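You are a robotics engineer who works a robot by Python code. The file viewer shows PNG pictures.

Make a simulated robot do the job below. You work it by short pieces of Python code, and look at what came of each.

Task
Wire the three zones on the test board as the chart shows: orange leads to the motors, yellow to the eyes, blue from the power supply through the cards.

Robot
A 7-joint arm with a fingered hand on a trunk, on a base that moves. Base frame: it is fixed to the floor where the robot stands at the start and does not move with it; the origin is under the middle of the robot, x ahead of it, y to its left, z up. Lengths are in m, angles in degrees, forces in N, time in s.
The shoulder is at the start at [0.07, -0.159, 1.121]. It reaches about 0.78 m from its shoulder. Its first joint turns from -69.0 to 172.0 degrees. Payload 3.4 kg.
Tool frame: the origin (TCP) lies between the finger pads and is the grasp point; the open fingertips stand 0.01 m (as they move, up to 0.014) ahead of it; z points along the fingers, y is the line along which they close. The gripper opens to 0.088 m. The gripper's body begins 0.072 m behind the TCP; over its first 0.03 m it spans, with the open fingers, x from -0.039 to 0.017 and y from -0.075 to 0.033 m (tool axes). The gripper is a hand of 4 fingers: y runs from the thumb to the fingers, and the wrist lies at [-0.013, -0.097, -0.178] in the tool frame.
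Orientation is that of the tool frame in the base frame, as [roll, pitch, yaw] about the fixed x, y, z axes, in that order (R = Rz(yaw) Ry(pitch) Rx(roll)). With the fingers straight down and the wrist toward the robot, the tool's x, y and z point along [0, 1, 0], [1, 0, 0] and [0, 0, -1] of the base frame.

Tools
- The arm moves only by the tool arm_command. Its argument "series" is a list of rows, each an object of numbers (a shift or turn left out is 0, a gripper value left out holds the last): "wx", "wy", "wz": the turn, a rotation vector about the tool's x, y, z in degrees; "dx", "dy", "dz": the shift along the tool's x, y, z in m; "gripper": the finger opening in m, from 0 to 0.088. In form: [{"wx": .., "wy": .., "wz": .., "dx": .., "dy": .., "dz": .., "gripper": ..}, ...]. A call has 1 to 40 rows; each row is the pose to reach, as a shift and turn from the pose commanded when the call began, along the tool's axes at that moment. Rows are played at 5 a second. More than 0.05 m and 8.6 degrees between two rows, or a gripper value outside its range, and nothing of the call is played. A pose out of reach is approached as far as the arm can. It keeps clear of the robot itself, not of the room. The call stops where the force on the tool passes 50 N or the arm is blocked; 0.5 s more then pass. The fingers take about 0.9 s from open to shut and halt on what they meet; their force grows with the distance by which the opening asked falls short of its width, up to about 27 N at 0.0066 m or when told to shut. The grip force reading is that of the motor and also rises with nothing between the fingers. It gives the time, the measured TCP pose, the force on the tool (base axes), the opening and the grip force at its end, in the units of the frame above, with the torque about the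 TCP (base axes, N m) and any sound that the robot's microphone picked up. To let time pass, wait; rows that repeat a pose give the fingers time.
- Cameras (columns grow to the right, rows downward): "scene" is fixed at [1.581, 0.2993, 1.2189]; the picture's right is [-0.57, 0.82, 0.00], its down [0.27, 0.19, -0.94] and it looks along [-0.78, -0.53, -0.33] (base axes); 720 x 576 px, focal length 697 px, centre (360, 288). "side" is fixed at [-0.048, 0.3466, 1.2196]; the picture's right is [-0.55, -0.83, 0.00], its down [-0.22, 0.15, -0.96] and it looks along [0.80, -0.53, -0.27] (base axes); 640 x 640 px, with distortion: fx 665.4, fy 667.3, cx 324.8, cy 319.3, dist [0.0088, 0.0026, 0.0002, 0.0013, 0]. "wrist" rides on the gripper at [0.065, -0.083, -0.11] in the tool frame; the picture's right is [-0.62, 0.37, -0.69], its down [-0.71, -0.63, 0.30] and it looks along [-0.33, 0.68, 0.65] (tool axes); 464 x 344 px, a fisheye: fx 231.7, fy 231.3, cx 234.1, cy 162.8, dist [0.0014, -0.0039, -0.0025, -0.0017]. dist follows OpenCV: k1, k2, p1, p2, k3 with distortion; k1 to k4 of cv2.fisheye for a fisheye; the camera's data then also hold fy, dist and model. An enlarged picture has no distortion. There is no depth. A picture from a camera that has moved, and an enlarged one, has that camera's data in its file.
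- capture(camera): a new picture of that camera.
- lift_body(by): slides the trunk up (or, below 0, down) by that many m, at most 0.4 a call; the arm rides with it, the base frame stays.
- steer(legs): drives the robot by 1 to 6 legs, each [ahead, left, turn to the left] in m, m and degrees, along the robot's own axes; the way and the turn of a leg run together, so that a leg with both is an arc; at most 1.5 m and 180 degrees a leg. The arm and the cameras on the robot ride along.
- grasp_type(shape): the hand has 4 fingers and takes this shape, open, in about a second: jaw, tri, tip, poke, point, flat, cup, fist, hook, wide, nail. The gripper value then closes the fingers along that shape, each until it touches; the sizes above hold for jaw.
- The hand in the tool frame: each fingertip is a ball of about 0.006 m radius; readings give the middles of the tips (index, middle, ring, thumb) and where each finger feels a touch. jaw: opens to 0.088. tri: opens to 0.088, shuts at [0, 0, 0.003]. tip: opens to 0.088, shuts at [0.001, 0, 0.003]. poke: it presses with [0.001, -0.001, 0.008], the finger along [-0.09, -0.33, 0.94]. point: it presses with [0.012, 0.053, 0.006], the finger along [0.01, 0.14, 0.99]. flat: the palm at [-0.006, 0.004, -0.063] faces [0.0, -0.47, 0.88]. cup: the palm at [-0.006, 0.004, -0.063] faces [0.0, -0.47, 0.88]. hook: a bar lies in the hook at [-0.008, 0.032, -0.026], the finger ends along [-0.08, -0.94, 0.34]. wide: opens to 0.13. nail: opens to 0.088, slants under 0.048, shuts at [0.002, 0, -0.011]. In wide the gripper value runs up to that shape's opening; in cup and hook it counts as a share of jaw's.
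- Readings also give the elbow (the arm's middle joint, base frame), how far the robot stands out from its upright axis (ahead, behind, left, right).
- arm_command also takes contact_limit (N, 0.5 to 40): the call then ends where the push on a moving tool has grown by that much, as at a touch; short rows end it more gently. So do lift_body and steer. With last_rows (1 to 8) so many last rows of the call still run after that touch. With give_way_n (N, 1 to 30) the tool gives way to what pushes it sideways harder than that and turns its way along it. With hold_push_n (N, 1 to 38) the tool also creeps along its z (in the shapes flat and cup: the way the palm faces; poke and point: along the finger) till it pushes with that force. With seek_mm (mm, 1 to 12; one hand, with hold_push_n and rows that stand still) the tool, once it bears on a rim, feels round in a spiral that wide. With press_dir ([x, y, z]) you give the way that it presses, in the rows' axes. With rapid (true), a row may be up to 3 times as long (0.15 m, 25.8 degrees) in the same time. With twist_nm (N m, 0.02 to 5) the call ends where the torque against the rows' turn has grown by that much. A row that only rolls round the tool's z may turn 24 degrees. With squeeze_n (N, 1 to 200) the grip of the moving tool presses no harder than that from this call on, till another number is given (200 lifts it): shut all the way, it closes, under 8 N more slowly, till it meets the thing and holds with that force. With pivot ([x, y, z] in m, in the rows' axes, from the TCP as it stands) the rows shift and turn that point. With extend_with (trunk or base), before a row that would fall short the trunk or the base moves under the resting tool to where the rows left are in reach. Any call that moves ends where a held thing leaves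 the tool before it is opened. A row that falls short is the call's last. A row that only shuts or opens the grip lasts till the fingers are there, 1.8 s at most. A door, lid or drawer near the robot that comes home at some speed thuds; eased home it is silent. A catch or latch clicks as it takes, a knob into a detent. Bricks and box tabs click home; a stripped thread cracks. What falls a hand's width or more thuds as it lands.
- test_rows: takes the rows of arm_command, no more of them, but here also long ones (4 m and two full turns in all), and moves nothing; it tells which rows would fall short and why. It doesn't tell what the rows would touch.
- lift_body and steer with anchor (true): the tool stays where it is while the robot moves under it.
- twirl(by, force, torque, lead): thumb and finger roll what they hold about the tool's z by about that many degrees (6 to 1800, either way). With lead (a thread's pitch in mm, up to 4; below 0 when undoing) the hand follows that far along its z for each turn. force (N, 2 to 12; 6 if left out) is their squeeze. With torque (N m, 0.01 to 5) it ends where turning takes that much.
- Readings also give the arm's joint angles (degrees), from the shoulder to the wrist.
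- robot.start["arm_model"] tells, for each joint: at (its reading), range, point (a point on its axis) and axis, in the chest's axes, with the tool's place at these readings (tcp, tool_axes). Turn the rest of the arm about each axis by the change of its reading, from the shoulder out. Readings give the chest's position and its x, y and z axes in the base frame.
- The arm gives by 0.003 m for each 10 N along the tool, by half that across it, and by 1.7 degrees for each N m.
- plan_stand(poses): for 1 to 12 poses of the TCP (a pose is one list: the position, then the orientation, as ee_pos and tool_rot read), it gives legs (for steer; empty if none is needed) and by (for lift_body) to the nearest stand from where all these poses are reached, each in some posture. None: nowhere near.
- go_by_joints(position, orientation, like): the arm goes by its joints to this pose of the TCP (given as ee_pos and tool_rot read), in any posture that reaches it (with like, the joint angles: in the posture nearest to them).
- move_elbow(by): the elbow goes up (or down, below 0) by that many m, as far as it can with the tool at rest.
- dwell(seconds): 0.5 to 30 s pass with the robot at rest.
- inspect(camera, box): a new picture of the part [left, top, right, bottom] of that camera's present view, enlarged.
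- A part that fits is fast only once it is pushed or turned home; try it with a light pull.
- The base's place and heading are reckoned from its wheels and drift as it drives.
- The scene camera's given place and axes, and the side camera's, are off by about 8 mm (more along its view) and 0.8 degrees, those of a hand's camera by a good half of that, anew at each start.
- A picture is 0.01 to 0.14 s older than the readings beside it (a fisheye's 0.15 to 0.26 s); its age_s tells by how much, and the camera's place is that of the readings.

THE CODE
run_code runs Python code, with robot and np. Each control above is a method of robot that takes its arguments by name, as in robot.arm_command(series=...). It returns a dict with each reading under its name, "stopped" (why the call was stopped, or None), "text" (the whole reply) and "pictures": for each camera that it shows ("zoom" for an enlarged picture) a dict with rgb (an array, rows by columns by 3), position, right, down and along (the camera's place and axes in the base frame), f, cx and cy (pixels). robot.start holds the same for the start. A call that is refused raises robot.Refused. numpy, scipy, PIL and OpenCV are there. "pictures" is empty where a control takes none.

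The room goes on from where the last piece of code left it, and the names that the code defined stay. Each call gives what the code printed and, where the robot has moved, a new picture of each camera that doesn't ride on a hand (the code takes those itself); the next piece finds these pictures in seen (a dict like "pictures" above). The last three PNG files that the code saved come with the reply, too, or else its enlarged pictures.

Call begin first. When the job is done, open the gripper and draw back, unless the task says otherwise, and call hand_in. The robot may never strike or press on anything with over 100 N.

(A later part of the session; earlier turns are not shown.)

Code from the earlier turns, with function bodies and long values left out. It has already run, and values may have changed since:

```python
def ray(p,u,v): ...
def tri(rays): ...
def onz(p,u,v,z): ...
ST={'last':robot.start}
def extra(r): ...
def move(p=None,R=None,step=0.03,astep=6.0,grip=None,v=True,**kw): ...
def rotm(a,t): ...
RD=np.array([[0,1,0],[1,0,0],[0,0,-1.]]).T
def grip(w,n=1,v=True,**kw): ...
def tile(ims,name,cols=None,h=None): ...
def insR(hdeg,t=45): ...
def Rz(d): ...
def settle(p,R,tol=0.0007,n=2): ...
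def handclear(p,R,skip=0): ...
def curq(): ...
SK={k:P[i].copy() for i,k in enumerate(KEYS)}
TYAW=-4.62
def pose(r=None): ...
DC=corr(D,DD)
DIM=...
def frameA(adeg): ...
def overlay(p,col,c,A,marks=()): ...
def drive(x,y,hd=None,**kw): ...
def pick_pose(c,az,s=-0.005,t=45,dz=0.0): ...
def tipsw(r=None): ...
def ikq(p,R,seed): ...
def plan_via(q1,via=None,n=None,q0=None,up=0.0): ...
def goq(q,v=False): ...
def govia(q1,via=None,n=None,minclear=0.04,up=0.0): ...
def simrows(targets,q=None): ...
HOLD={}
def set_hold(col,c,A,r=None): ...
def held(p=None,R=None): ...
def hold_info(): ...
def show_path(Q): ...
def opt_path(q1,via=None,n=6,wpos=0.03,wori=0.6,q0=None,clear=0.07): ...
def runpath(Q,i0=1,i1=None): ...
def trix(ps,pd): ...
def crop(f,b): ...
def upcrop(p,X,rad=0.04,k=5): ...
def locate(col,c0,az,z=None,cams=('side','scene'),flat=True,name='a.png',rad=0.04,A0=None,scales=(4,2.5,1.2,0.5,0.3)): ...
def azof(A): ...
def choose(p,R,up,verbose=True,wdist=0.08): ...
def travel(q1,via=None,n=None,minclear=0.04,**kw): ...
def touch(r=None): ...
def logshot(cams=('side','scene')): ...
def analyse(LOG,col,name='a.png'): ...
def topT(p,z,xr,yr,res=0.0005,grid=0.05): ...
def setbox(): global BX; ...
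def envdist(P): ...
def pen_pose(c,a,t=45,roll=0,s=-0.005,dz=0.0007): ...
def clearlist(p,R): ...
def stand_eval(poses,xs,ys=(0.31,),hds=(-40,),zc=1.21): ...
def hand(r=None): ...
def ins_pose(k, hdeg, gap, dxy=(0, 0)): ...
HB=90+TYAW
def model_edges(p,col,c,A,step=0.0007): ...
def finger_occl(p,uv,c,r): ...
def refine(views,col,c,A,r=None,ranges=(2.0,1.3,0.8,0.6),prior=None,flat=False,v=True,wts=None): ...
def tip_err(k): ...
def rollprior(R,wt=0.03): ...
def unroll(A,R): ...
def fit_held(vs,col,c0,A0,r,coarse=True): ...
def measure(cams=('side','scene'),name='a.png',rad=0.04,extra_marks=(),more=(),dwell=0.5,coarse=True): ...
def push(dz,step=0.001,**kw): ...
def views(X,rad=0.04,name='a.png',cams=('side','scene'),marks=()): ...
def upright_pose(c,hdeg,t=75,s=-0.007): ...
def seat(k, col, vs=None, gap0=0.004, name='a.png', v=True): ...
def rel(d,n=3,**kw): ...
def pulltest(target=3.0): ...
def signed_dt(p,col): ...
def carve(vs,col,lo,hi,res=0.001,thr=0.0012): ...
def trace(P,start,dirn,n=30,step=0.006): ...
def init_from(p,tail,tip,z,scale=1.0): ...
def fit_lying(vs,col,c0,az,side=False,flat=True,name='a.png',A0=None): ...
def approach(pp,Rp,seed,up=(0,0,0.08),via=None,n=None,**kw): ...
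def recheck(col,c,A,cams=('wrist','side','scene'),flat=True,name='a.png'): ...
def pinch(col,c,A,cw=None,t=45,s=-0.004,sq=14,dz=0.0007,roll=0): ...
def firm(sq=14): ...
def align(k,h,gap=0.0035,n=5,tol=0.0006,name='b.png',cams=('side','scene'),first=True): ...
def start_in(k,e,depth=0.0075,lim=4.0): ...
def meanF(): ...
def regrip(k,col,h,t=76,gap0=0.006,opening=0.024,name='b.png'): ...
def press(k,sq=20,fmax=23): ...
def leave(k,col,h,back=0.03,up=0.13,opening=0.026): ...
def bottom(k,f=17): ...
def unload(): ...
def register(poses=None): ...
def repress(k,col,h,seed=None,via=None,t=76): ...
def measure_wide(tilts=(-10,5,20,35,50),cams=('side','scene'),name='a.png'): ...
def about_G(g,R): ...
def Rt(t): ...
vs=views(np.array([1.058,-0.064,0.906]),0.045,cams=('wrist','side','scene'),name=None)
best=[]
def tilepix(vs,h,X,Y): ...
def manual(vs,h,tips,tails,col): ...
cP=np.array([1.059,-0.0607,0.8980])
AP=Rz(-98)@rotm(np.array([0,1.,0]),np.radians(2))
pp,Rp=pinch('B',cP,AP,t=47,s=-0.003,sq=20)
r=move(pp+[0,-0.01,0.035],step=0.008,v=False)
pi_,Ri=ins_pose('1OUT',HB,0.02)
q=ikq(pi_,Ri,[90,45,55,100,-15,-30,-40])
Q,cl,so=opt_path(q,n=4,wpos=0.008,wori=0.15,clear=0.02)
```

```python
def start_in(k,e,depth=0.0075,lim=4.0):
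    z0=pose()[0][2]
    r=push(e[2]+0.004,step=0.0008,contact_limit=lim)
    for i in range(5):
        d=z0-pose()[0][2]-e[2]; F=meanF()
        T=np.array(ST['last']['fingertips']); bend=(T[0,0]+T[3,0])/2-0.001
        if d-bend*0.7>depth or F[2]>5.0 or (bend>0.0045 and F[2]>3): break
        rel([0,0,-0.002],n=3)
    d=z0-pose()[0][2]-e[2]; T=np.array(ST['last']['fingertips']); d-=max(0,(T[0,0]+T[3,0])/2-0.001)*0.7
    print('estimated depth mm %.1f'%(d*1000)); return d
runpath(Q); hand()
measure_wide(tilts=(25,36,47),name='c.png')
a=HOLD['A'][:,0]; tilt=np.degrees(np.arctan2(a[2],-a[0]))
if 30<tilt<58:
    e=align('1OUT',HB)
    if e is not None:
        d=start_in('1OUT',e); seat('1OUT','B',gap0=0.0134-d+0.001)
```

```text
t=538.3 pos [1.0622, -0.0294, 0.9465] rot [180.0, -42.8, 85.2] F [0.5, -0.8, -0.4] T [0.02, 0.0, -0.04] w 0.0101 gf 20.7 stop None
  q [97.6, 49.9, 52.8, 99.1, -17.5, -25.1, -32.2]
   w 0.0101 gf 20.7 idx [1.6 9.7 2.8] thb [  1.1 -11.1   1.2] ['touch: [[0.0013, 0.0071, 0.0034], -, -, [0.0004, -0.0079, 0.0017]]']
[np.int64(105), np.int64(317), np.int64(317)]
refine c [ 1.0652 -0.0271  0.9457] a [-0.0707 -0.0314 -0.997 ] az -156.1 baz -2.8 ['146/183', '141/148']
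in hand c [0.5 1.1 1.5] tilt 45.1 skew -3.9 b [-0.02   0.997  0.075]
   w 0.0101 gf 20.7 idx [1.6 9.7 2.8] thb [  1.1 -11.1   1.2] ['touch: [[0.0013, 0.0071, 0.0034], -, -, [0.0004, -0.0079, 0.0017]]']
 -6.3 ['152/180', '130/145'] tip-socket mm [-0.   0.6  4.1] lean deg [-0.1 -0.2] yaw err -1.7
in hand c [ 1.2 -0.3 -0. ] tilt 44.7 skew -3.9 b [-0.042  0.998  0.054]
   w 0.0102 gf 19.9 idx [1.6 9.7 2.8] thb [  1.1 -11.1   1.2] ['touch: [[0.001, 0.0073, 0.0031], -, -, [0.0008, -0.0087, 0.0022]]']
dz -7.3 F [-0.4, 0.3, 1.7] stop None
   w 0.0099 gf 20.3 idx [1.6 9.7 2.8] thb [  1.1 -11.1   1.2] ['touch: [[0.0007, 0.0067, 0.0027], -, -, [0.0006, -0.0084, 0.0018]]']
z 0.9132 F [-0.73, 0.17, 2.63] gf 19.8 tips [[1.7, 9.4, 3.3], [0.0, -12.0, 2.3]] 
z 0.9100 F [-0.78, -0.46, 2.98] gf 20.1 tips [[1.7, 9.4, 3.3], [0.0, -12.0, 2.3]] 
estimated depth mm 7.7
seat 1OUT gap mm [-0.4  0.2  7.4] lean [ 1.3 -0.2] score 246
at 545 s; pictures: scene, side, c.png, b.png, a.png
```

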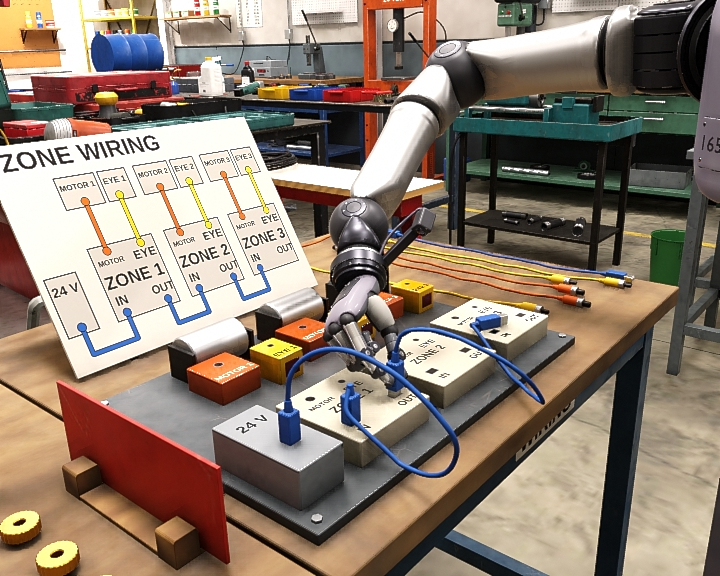

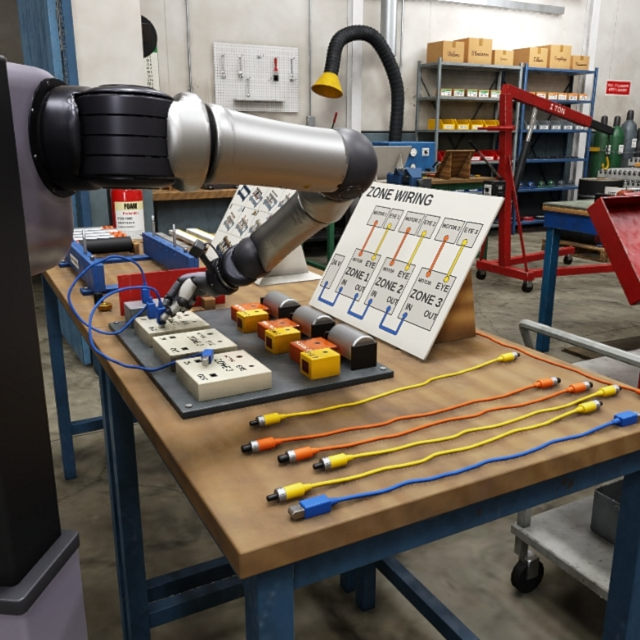

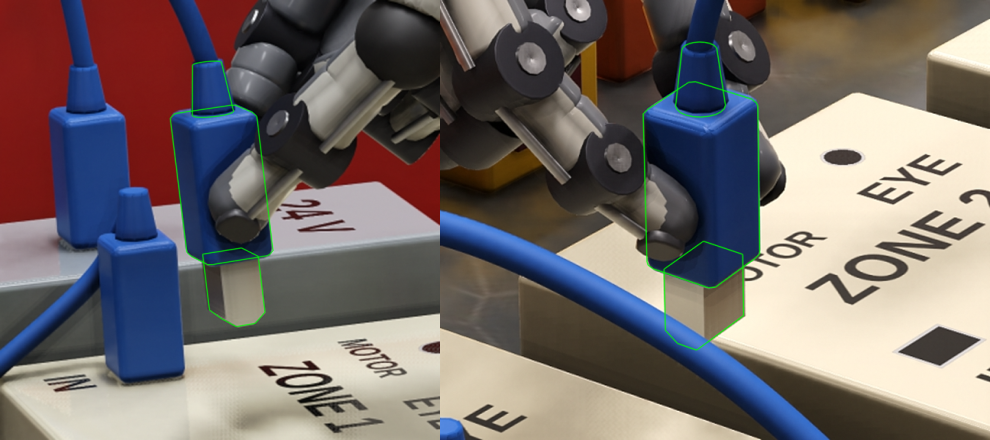

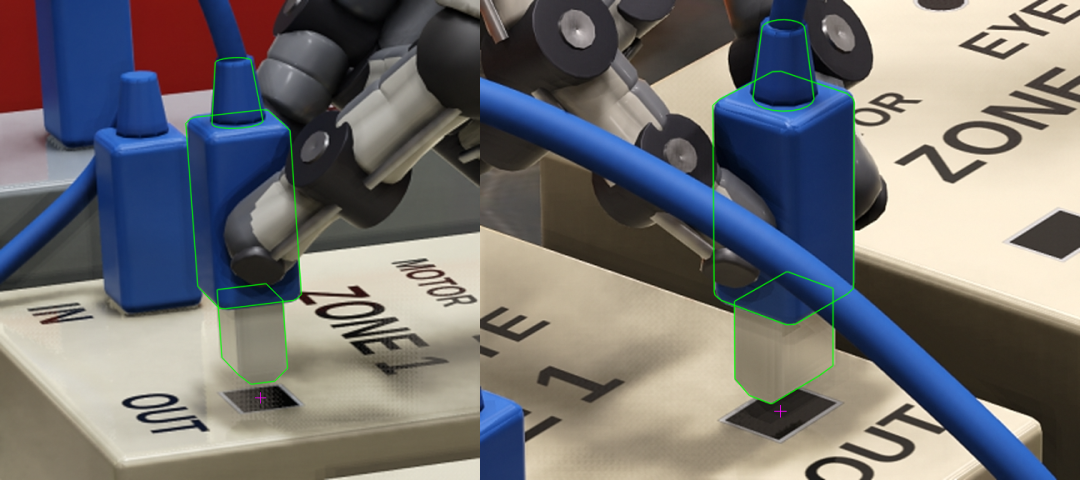

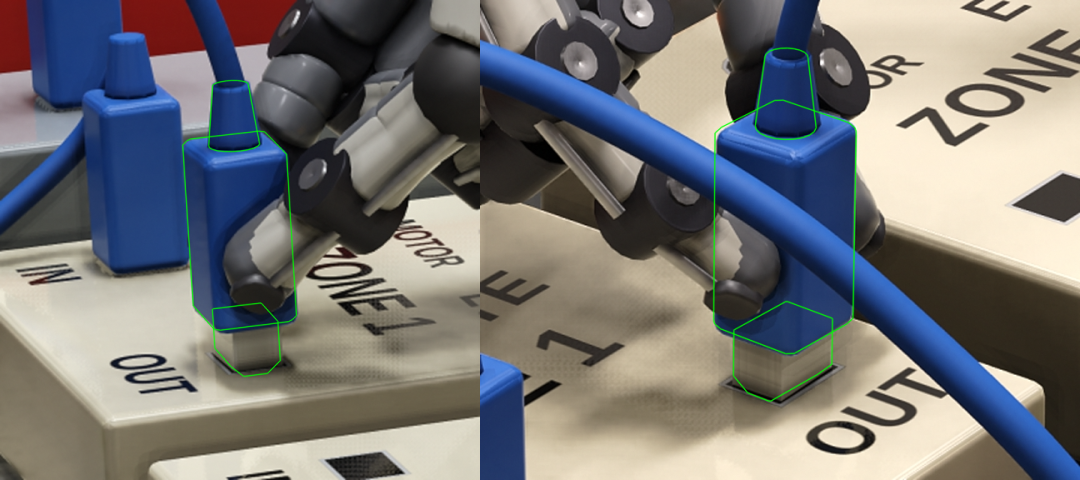

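```python
def finish(k,col,h,t=76,gap0=0.006,opening=0.024,**kw):
    g=regrip(k,col,h,t,gap0,opening)
    if g is None: return False
    snap=press(k)
    if not snap: print('NO SNAP'); views(SK[k]+[0,0,0.02]); return False
    bottom(k); unload(); leave(k,col,h,**kw); return True
rel([0,0,-0.002])
finish('1OUT','B',HB)
views([0.85,-0.02,0.9],0.05,name='c.png')
```

```text
z 0.9102 F [-0.76, -0.25, 4.42] gf 20.3 tips [[1.7, 9.4, 3.3], [0.2, -10.7, 1.8]] 
z 0.9103 F [-0.56, -0.19, 2.84] gf 19.9 tips [[1.7, 9.4, 3.3], [0.9, -11.4, 2.3]] 
seat 1OUT gap mm [-0.5  0.5  6.3] lean [ 0.9 -1.2] score 213
margin 31 clear 0.023
   w 0.0068 gf 19.8 idx [0.8 9.4 2.8] thb [ -0.4 -12.2   2.1] ['touch: [[0.0008, 0.0073, 0.0036], -, -, [0.0007, -0.0079, 0.0023]]']
F after closing [ 0.18 -0.18  0.12]
z 0.9204 F [-0.22, 0.27, 4.07] gf 20.1 tips [[0.8, 9.4, 2.8], [-0.4, -12.2, 2.1]] 
z 0.9193 F [-0.24, 0.92, 7.56] gf 20.1 tips [[0.8, 9.4, 2.8], [-0.4, -12.2, 2.1]] 
z 0.9178 F [0.05, -0.2, 10.89] gf 19.6 tips [[0.8, 9.4, 2.8], [0.4, -12.5, 2.8]] 
z 0.9163 F [0.01, -0.02, 8.56] gf 20.2 tips [[0.8, 9.4, 2.8], [0.4, -12.5, 2.8]] ['heard: snap']
z 0.9138 F [0.29, -0.29, 9.01] gf 19.8 tips [[0.8, 9.4, 2.8], [0.4, -12.5, 2.8]] 
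z 0.9115 F [-0.94, -0.15, 16.26] gf 19.5 tips [[0.8, 9.4, 2.8], [0.4, -12.5, 2.8]] 
z 0.9110 F [-1.02, -0.88, 18.15] gf 19.9 tips [[0.8, 9.4, 2.8], [0.4, -12.5, 2.8]] 
z 0.9118 F [0.36, 0.63, 8.82] gf 20.0 tips [[0.8, 9.4, 2.8], [0.4, -12.5, 2.8]] 
z 0.9131 F [0.87, -1.42, 2.17] gf 20.1 tips [[0.8, 9.4, 2.8], [-0.9, -12.6, 2.2]] 
seat 1OUT gap mm [-0.3  0.1  0.4] lean [-0.8  0. ] score 260
at 568 s; pictures: scene, side, b.png, a.png, c.png
```

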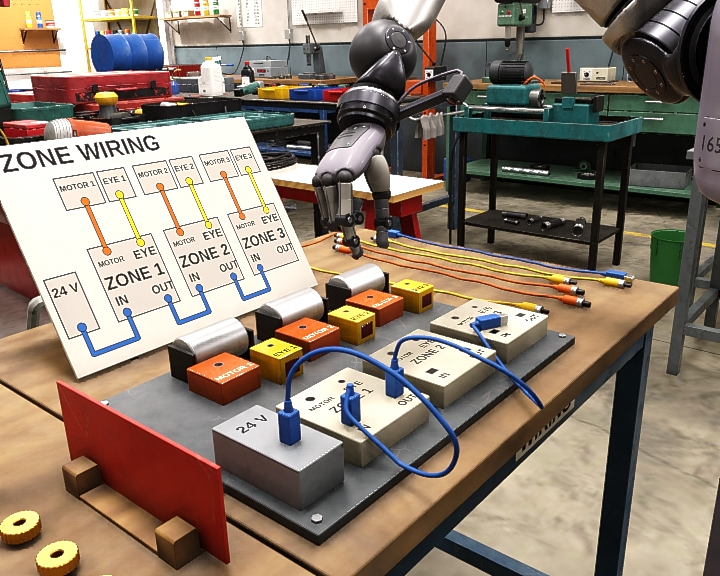

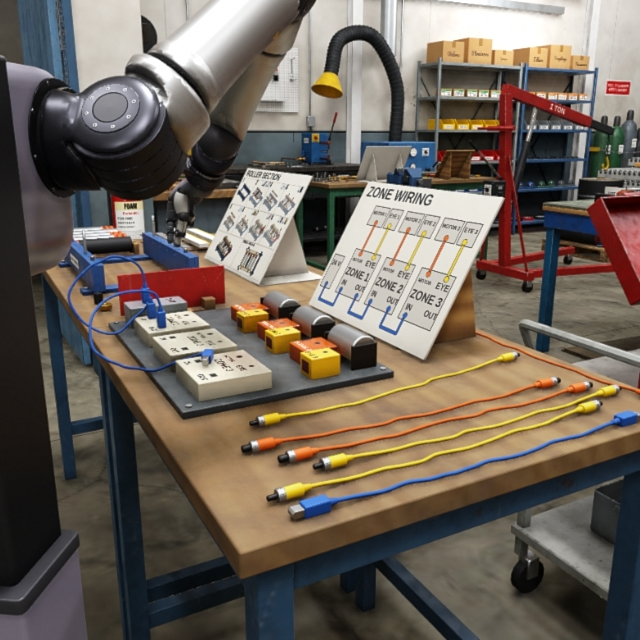

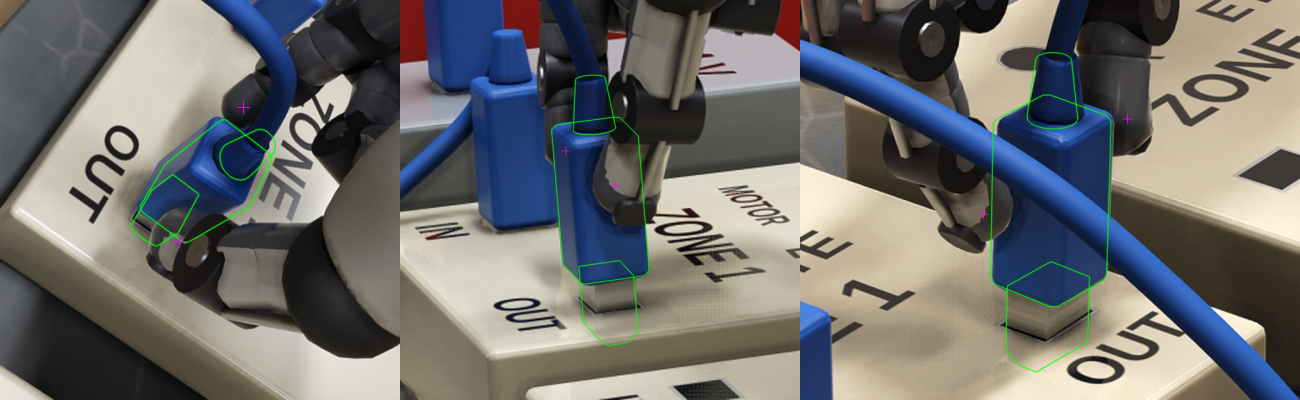

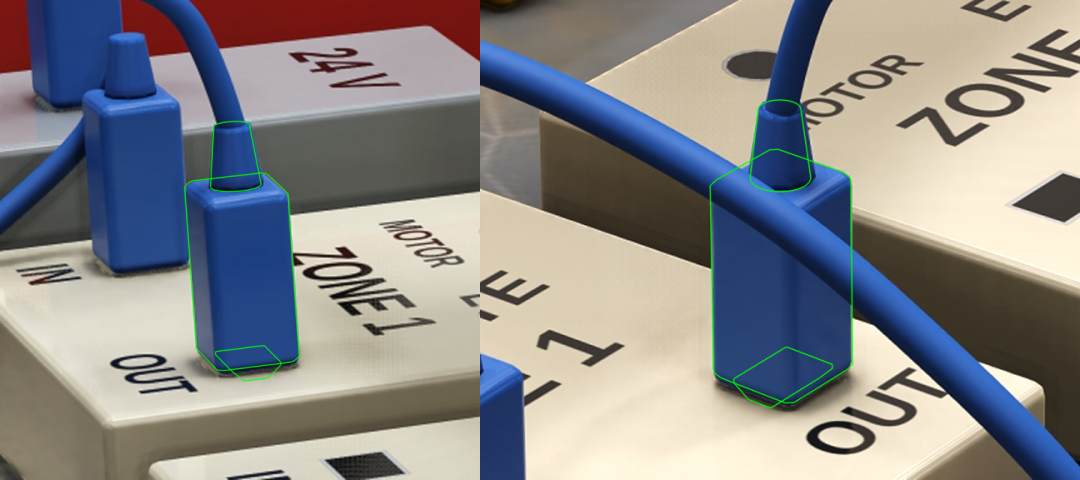

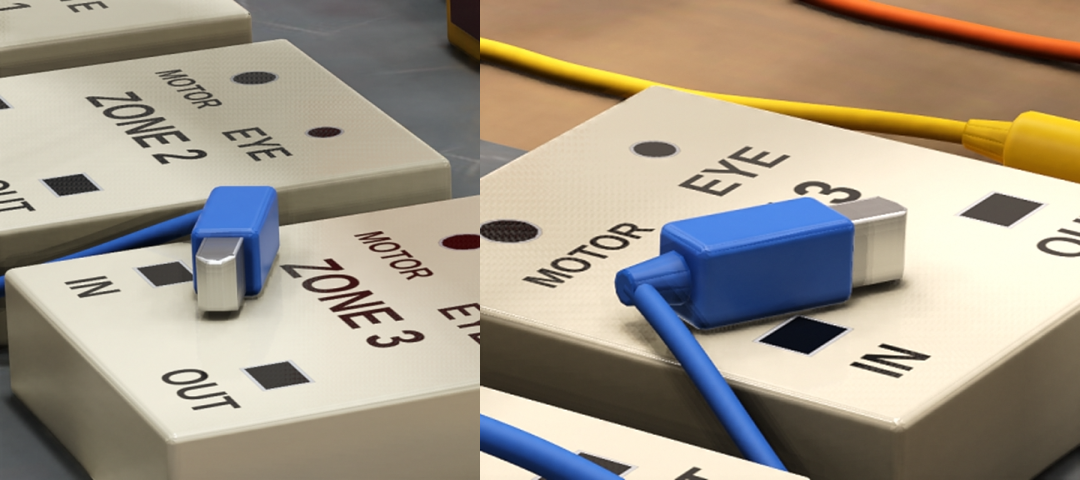

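```python
vs=views([0.85,-0.02,0.9],0.05,name=None)
c0,A0=manual(vs,480,[(220,282),(900,243)],[(248,200),(627,288)],'B')
cP,AP=fit_lying(vs,'B',np.r_[c0[:2],0.8978],150,side=True)
pp,Rp=pen_pose(cP,AP[:,0],45,s=-0.003); print(clearlist(pp,Rp))
stand_eval([(pp,Rp),(SK['2IN']+[0,0,0.02],insR(TYAW)),(SK['2IN']+[0,0,0.02],insR(TYAW,76))],[0.66,0.73],ys=(0.36,0.45))
```

```text
manual c [ 0.8567 -0.0214  0.8979] a [-0.8615  0.5074 -0.0186] az 149.5 len 0.0523 miss [0.0012 0.    ]
refine c [ 0.856  -0.0215  0.898 ] a [-0.8499  0.5269  0.    ] az 148.2 baz -121.8 ['151/177', '206/225']
[ 2.  2. 11. 24. 48. 11. 22. 31. 33. 47. 31. 45. 67. 52. 62. 64. 12. 54.]
(0.66, 0.36, -40) [22, 23, 35]
(0.73, 0.36, -40) [29, 11, 19]
(0.66, 0.45, -40) [25, 33, 45]
(0.73, 0.45, -40) [33, 22, 30]
at 568 s; pictures: a.png
```

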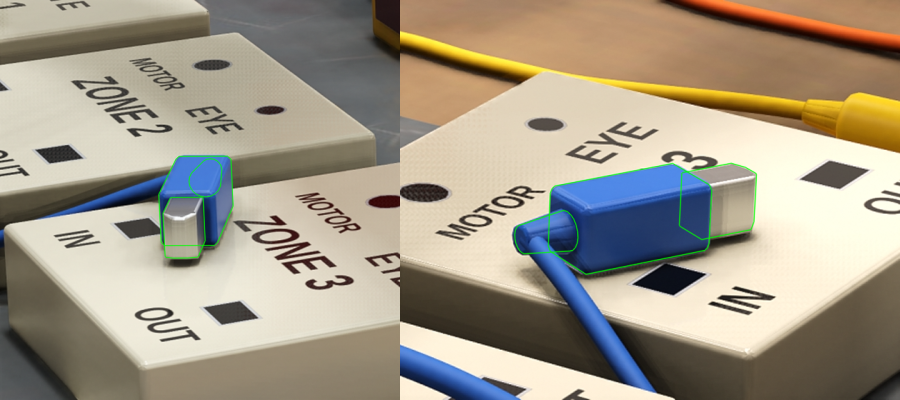

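```python
move(pose()[0]+[0.0,-0.08,0.02],v=False)
drive(0.70,0.44)
q1=ikq([0.90,-0.15,1.05],Rz(-50)@RD,[114,60,65,110,61,63,-100]); travel(q1); register()
pp,Rp=pen_pose(cP,AP[:,0],43,s=-0.003)
approach(pp,Rp,[103,20,23,74,108,90,-79],up=(-0.01,0,0.12),via=[[0.88,-0.06,1.08]],n=6)
grip(0.026,v=False)
move(pp+[-0.005,0,0.05],Rp,step=0.02,v=False); move(pp+[0,0,0.016],Rp,step=0.008,v=False,contact_limit=4); settle(pp+[0,0,0.016],Rp)
cP,AP,cw=recheck('B',cP,AP)
```

```text
t=571.1 pos [1.0282, 0.0158, 1.0627] rot [-179.9, -13.9, 85.5] F [-0.3, -0.4, 0.1] T [0.0, 0.01, -0.03] w 0.0245 gf 0.1 stop None
base [  0.7028   0.4466 -39.8938]
path cost 9.8 clear 0.122 self 0.187
t=575.9 pos [0.8971, -0.1502, 1.0553] rot [-179.8, -0.3, 40.1] F [-0.7, 0.2, -0.2] T [-0.02, 0.03, 0.01] w 0.0244 gf 0.0 stop None
  q [120.1, 74.7, 58.2, 102.4, 72.7, 56.7, -136.7]
reg n=19 yaw -0.02 shift [-0.3561 -4.0829] med res 0.40
  target [104.  16.  23.  77. 113.  90. -72.] margin 16
path cost 2.0 clear 0.112 self 0.163
t=584.5 pos [0.8493, -0.0214, 1.0168] rot [-179.9, 43.1, -31.9] F [0.4, 1.2, -0.1] T [0.0, -0.02, 0.0] w 0.0244 gf 0.1 stop None
  q [124.7, 19.3, 22.2, 89.9, 116.6, 97.1, -76.1]
refine c [ 0.8562 -0.0215  0.8978] a [-0.85    0.5268  0.    ] az 148.2 baz -121.8 ['107/133', '145/176', '139/166']
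moved mm [ 0.1 -0.  -0.1] wrist offset [-0.4 -0.1 -0.1]
at 590 s; pictures: scene, side, a.png
```

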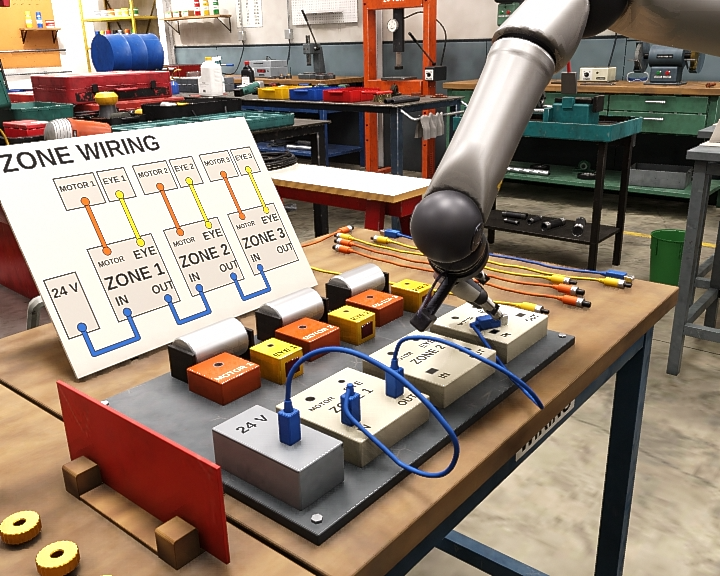

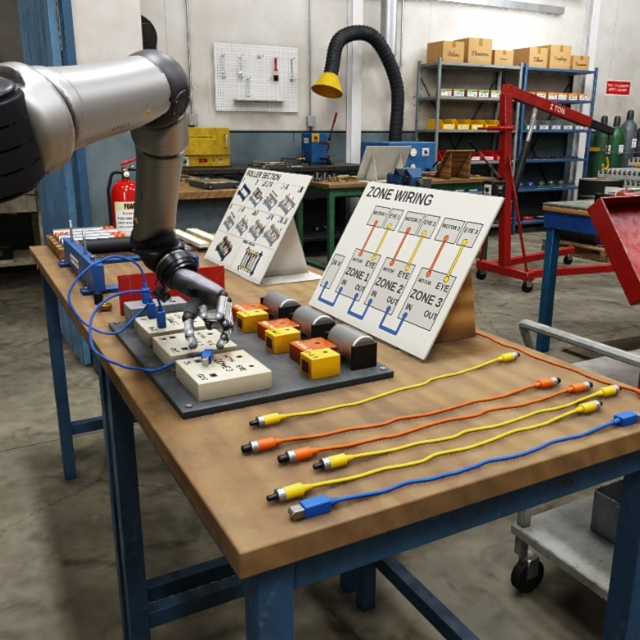

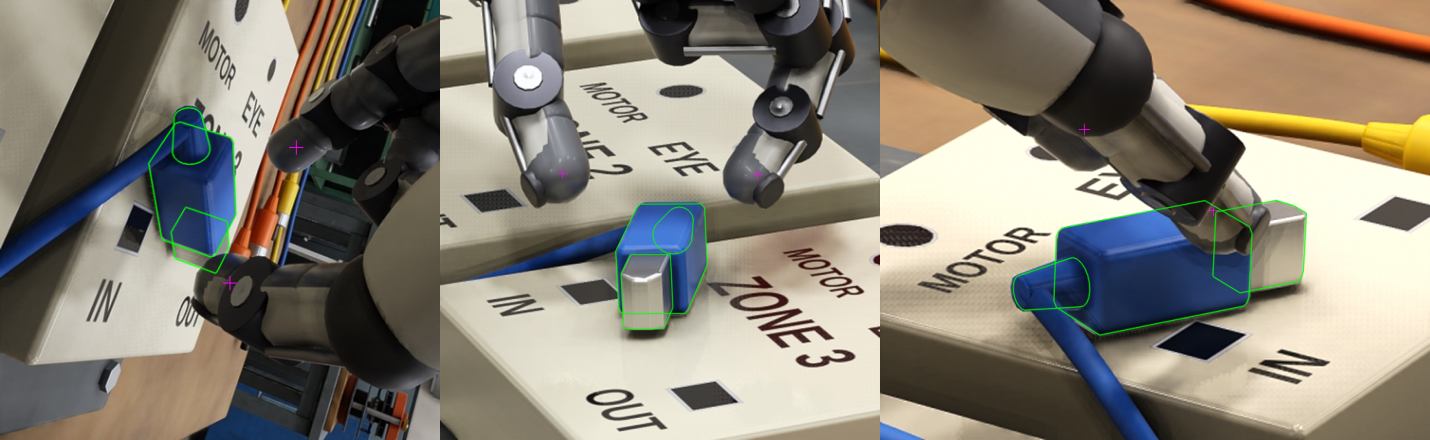

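```python
def tilt_now():
    a=HOLD['A'][:,0]; return np.degrees(np.arctan2(a[2],-a[0]))
def carry(k,h,seed,off=(0,0,0.05),via=None,n=None,minclear=0.03,**kw):
    pi_,Ri=ins_pose(k,h,0.0)
    q=ikq(pi_,Ri,seed); qu,mm,cl=simrows([(pi_+np.array(off),Ri)],q); print('  ins q',q.round(0),'margin',int(mm))
    travel(qu,via=via,n=n,minclear=minclear,**kw); hand()
def insert(k,h,cams=('side','scene'),tilts=None):
    col=HOLD['col']; t=tilt_now()
    measure_wide(tilts=tilts or (t-22,t-11,t),name='c.png',cams=cams)
    if not 28<tilt_now()<60: print('TILT'); return None
    pi_,Ri=ins_pose(k,h,0.02); move(pi_,Ri,step=0.012,v=False)
    pi_,Ri=ins_pose(k,h,-0.007); print('hand clearance at depth',handclear(pi_,Ri,2))
    e=align(k,h,cams=cams)
    if e is None: print('NOT ALIGNED'); return None
    d=start_in(k,e,depth=0.0075 if col=='B' else 0.006)
    c,A,gap=seat(k,col,gap0=DIM[col]['tl']-d+0.001)
    return gap
pp,Rp=pinch('B',cP,AP,cw,t=43,s=-0.004,sq=16)
move(pp+[0,0,0.015],step=0.006,v=False); move(pp+[-0.005,0.01,0.07],step=0.02,v=False); hand()
carry('2IN',TYAW,[90,45,64,115,17,59,-15],off=(-0.02,0.02,0.05),via=[[0.92,0.03,1.0]],n=5)
g=insert('2IN',TYAW)
```

```text
at pinch: err mm [-1.1  1.   1.6] F [0.3, 0.6, -0.7] None []
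z 0.9002 F [0.2, -0.67, -0.17] gf 0.1 tips [[-0.3, 19.0, 3.8], [0.4, -20.3, 3.1]] 
   w 0.0080 gf 7.3 idx [1.6 9.1 3.7] thb [ -0.1 -12.8   2.5] ['touch: [[0.0005, 0.0059, 0.0057], -, -, [0.0, -0.0091, 0.0019]]']
in hand c [-1.8 -0.2  4.6] tilt 42.5 skew 0.1 b [-0.676 -0.001 -0.737]
   w 0.0091 gf 7.1 idx [1.6 9.1 3.7] thb [ -0.1 -12.8   2.5] ['touch: [[0.0016, 0.0057, 0.0027], -, -, [0.0, -0.0094, 0.0014]]']
  ins q [ 88.  59.  56. 121.   3.  65.  -8.] margin 11
path cost 5.3 clear 0.065 self 0.142
t=603.1 pos [0.9739, 0.0025, 0.9708] rot [-179.6, -47.4, -5.0] F [0.9, 0.1, 0.7] T [0.0, 0.02, 0.01] w 0.0079 gf 7.4 stop None
  q [99.2, 64.0, 51.6, 132.4, 9.5, 70.0, -11.8]
   w 0.0079 gf 7.4 idx [1.  8.9 3.8] thb [ -0.2 -11.3   1.8] ['touch: [[0.0011, 0.0055, 0.0036], -, -, [0.0001, -0.0086, 0.0032]]']
[np.int64(230), np.int64(230), np.int64(232)]
refine c [0.9778 0.0009 0.9662] a [-0.0323  0.0081 -0.9994] az 166.0 baz 176.7 ['129/133', '109/118']
in hand c [-1.7 -1.6  4.9] tilt 40.7 skew -0.0 b [-0.652  0.024 -0.758]
   w 0.0079 gf 7.4 idx [1.  8.9 3.8] thb [ -0.2 -11.3   1.8] ['touch: [[0.0011, 0.0055, 0.0036], -, -, [0.0001, -0.0086, 0.0032]]']
hand clearance at depth (np.float64(0.020065718613876855), 9)
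174.5 ['106/119', '106/123'] tip-socket mm [-0.5  0.   2.4] lean deg [ 0.3 -0.3] yaw err -0.9
in hand c [-2.2 -1.4  5.9] tilt 41.0 skew 0.2 b [-0.656  0.006 -0.754]
   w 0.0080 gf 7.4 idx [1.  8.9 3.8] thb [ -0.2 -11.3   1.8] ['touch: [[0.0008, 0.0058, 0.0045], -, -, [0.0002, -0.0079, 0.0029]]']
dz -6.5 F [0.3, -0.2, 1.0] stop None
   w 0.0080 gf 7.2 idx [1.  8.9 3.8] thb [  0.2 -11.9   2.6] ['touch: [[0.0009, 0.0055, 0.0042], -, -, [0.0007, -0.007, 0.0031]]']
z 0.9188 F [-0.04, -0.06, 2.49] gf 16.3 tips [[0.2, 8.6, 4.2], [0.1, -11.9, 3.7]] 
z 0.9191 F [-0.43, 1.04, 3.86] gf 15.9 tips [[2.4, 7.5, 4.5], [0.4, -11.5, 2.6]] 
z 0.9167 F [-0.19, 0.89, 3.6] gf 16.5 tips [[2.4, 7.5, 4.5], [0.4, -11.5, 2.6]] 
z 0.9151 F [-0.44, 0.06, 5.56] gf 15.7 tips [[2.4, 7.5, 4.5], [0.4, -11.5, 2.6]] 
estimated depth mm 8.8
seat 2IN gap mm [0.1 0.3 6. ] lean [ 1.1 -0.6] score 176
at 613 s; pictures: scene, side, c.png, b.png, a.png
```

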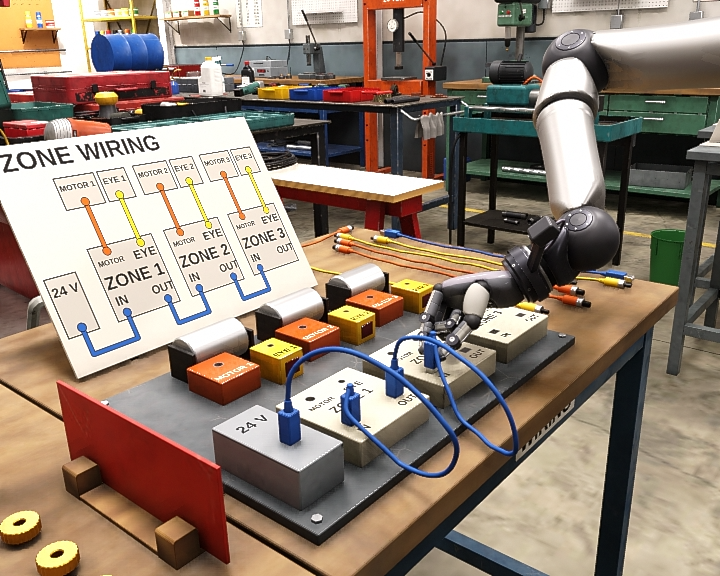

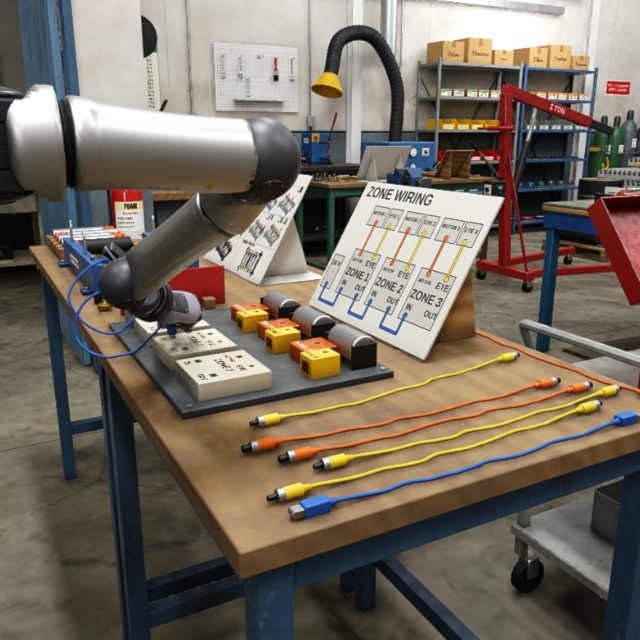

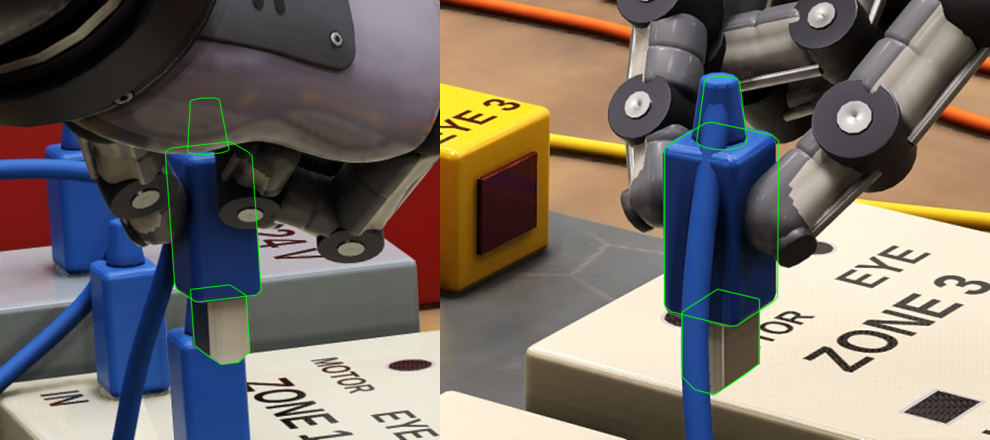

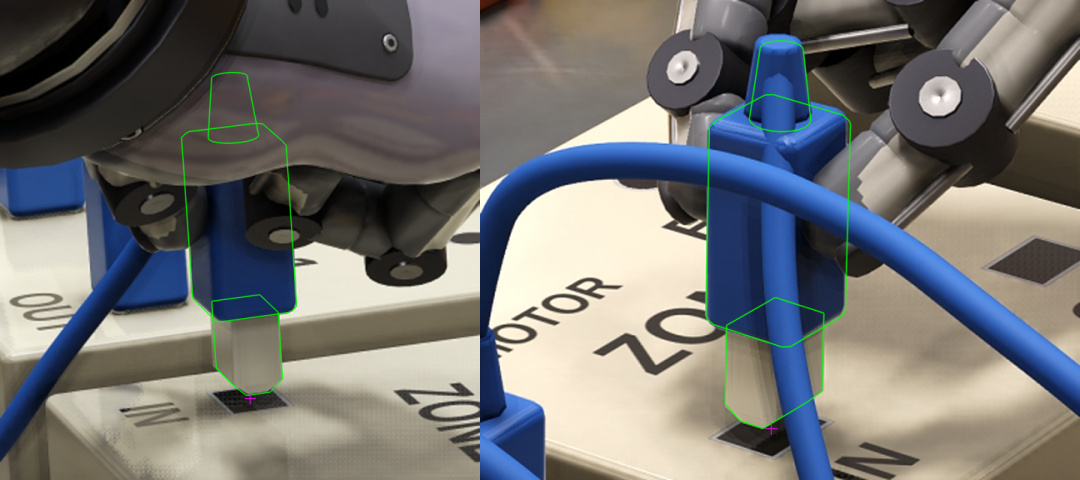

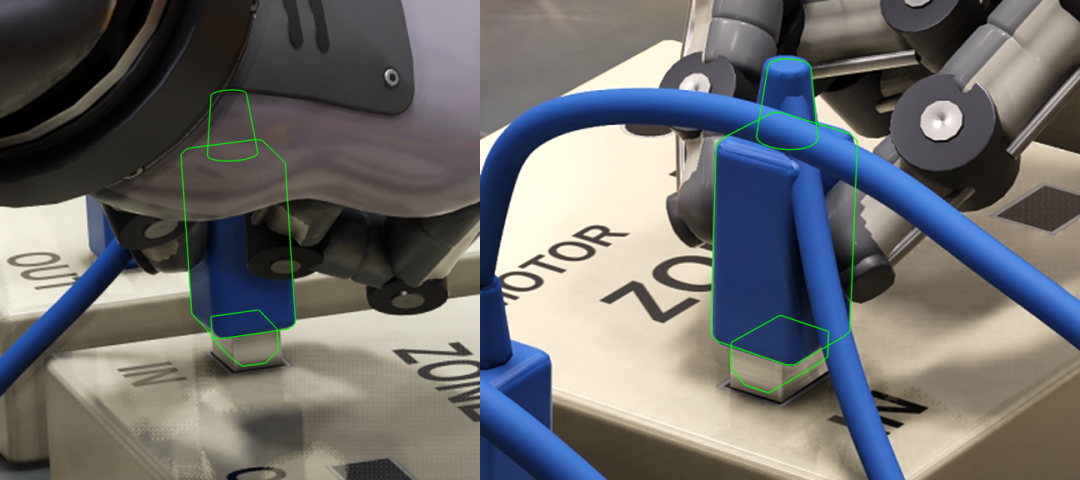

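```python
finish('2IN','B',TYAW,opening=0.022)
```

```text
z 0.9146 F [0.08, 0.46, 1.61] gf 7.7 tips [[2.4, 7.5, 4.5], [1.3, -12.5, 3.5]] 
seat 2IN gap mm [-0.7  0.3  5.9] lean [-0.1 -0.4] score 248
margin 24 clear 0.025
   w 0.0035 gf 20.1 idx [1.  9.9 4.1] thb [ -0.5 -11.2   3. ] ['touch: [[0.0009, 0.0065, 0.0036], -, -, [0.0, -0.0088, 0.0035]]']
F after closing [-0.22 -0.25  0.2 ]
z 0.9203 F [-0.24, -0.49, 3.69] gf 20.0 tips [[1.0, 9.9, 4.1], [-0.5, -11.2, 3.0]] 
z 0.9185 F [-0.02, -0.44, 7.85] gf 20.2 tips [[1.0, 9.9, 4.1], [-0.5, -11.2, 3.0]] 
z 0.9173 F [0.5, 0.06, 11.39] gf 20.1 tips [[1.0, 9.9, 4.1], [-0.5, -11.2, 3.0]] 
z 0.9173 F [-0.39, -0.39, 13.4] gf 20.5 tips [[1.0, 9.9, 4.1], [1.1, -11.0, 3.5]] 
z 0.9151 F [-0.2, 0.56, 10.5] gf 20.2 tips [[1.0, 9.9, 4.1], [1.1, -11.0, 3.5]] ['heard: snap']
z 0.9147 F [-1.27, -0.04, 12.47] gf 20.2 tips [[1.0, 9.9, 4.1], [-0.1, -11.7, 3.0]] 
z 0.9130 F [-1.32, 1.06, 15.6] gf 19.9 tips [[1.0, 9.9, 4.1], [-0.1, -11.7, 3.0]] 
z 0.9118 F [-1.45, 0.55, 18.93] gf 20.0 tips [[1.0, 9.9, 4.1], [-0.1, -11.2, 1.4]] 
z 0.9131 F [-1.71, 0.18, 11.92] gf 19.7 tips [[1.0, 9.9, 4.1], [-0.1, -11.2, 1.4]] 
z 0.9134 F [-0.16, -0.32, 2.6] gf 20.3 tips [[1.0, 9.9, 4.1], [-0.3, -11.1, 2.8]] 
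seat 2IN gap mm [-0.2  0.1  0.4] lean [0.2 0.4] score 252
at 636 s; pictures: scene, side, b.png, a.png
```

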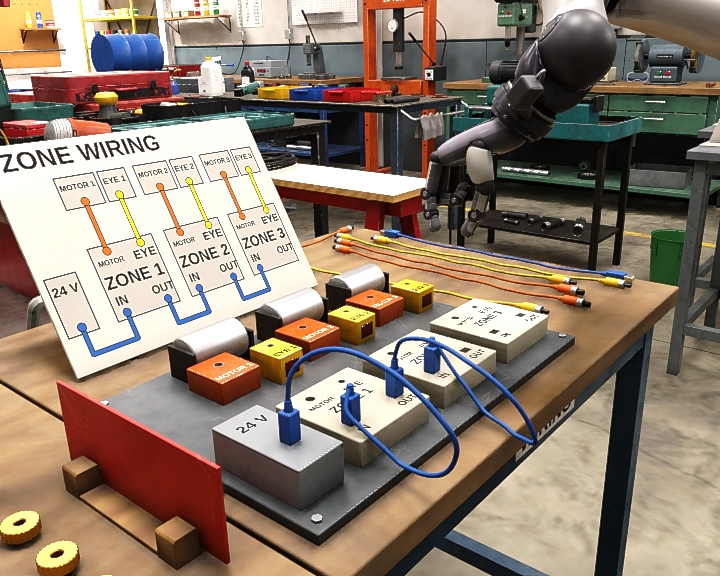

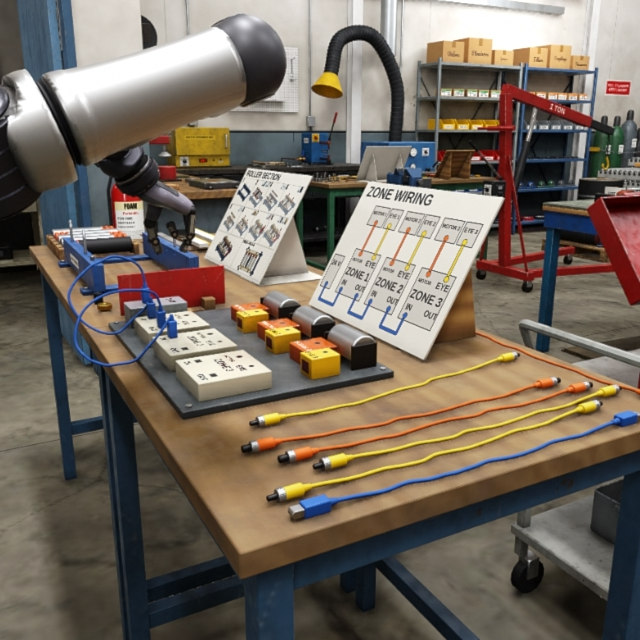

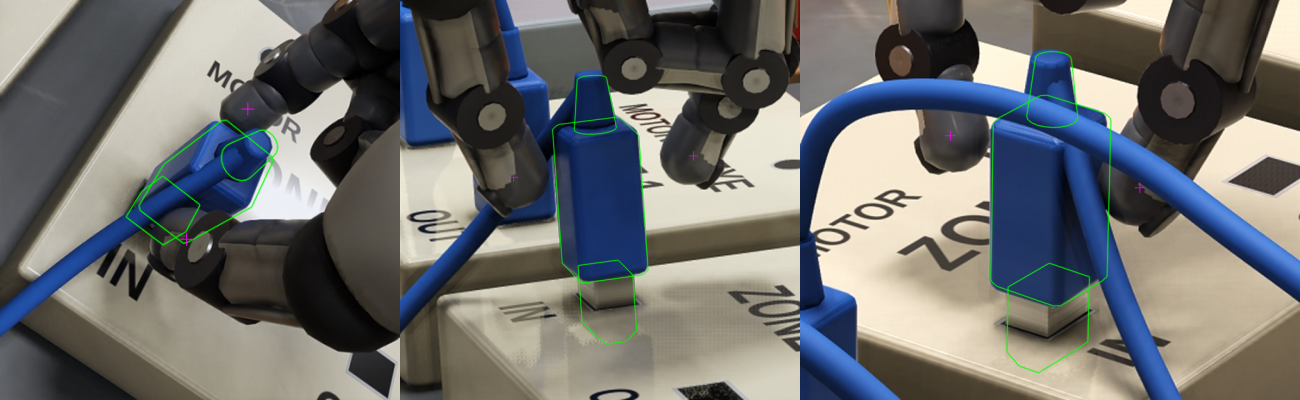

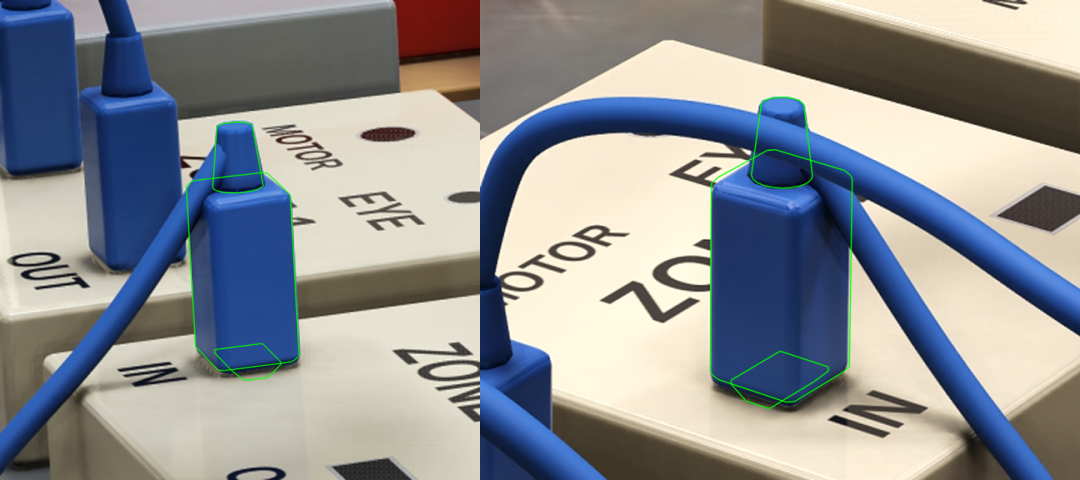

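```python
c0=onz(DC,263,445,0.858); print(c0)
vs=views(c0,0.07,name=None)
cO,AO=fit_lying(vs,'O',c0,82,name=None); cO,AO=refine(vs,'O',cO,AO,None,ranges=(0.8,0.6))
tile([overlay(p,'O',cO,AO) for p in vs],'a.png',h=480)
pp,Rp=pen_pose(cO,AO[:,0],45,s=-0.004,dz=0); print(clearlist(pp,Rp))
stand_eval([(pp,Rp),([0.64,-0.2,1.37],insR(-60)),([0.83,-0.07,1.37],insR(-20)),(SK['1M']+[0,0,0.02],insR(15)),(SK['1M']+[0,0,0.02],insR(15,76)),(SK['M1']+[0,0,0.02],insR(0)),(SK['M1']+[0,0,0.02],insR(0,76)),pick_pose([0.83,-0.06,0.898],180)],[0.74,0.82],ys=(0.40,0.46))
```

```text
[0.6248 0.0089 0.858 ]
refine c [0.626  0.0099 0.8579] a [0.1087 0.9941 0.    ] az 83.8 baz 173.8 ['163/203', '192/213']
refine c [0.626  0.0099 0.8579] a [0.1077 0.9942 0.0025] az 83.8 baz 173.8 ['165/204', '196/212']
[ 1.  1. 10. 24. 46. 10. 19. 30. 32. 47. 31. 44. 66. 51. 61. 65. 21. 53.]
(0.74, 0.4, -40) [45, 6, 1, 46, 54, 69, 54, 33]
(0.82, 0.4, -40) [47, 16, '--', 34, 36, 57, 65, 20]
(0.74, 0.46, -40) [40, 3, 9, 59, 60, 47, 14, 41]
(0.82, 0.46, -40) [44, 25, 5, 46, 48, 66, 56, 30]
at 636 s; pictures: a.png
```

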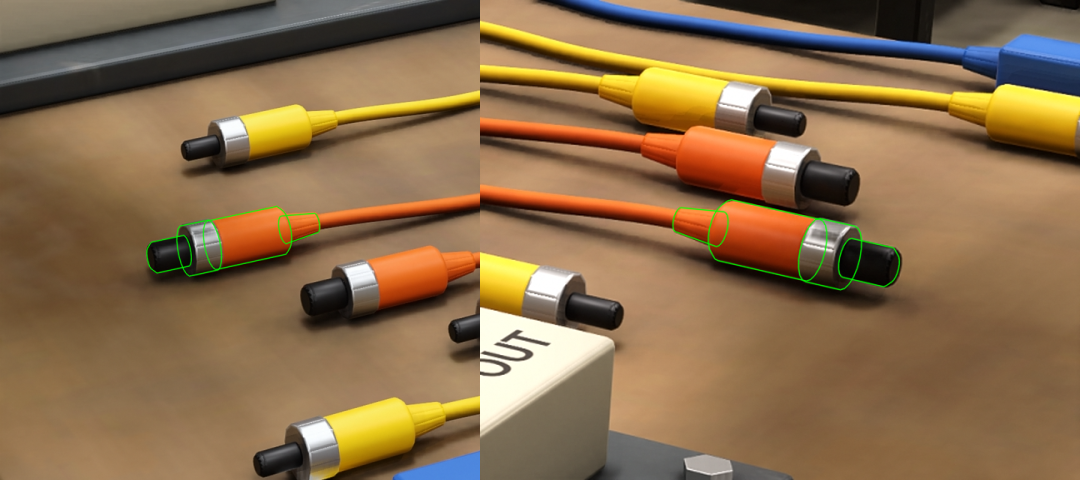

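```python
move(pose()[0]+[-0.08,-0.07,0.02],v=False)
drive(0.80,0.455); register()
qu=choose(pp,Rp,np.array([0,0,0.10]),wdist=0.05)
travel(qu,via=[[0.8,-0.12,1.06]])
grip(0.026,v=False)
move(pp+[0,0,0.05],Rp,step=0.02,v=False); move(pp+[0,0,0.016],Rp,step=0.008,v=False); settle(pp+[0,0,0.016],Rp)
cO,AO,cw=recheck('O',cO,AO)
```

```text
t=639.0 pos [0.9858, -0.0718, 1.0633] rot [179.9, -13.7, -4.7] F [1.1, -0.1, -0.7] T [-0.05, 0.0, 0.0] w 0.0277 gf 0.2 stop None
base [  0.8056   0.454  -40.2171]
reg n=22 yaw -0.20 shift [-2.1224  0.729 ] med res 0.39
  cand 22 46 35 [114.  46. -27.  85. -30. -68.  99.]
  cand 9 30 14 [129.  68. -15.  85. 120.  84. -65.]
  cand -2 9 -1 [103.  92.  37.  85.  95. 106. -58.]
path cost 19.9 clear 0.094 self 0.053
t=649.6 pos [0.6254, 0.0058, 0.9614] rot [179.7, 45.3, -96.2] F [-0.2, 0.3, -1.0] T [-0.02, 0.0, 0.01] w 0.0277 gf 0.0 stop None
  q [134.8, 36.8, -42.0, 96.4, -29.7, -73.6, 94.3]
refine c [0.6262 0.0099 0.8578] a [0.0996 0.995  0.0025] az 84.3 baz 174.3 ['61/110', '115/168', '163/187']
moved mm [ 0.2 -0.  -0.1] wrist offset [-0.5 -0.2 -0.7]
at 654 s; pictures: scene, side, a.png
```

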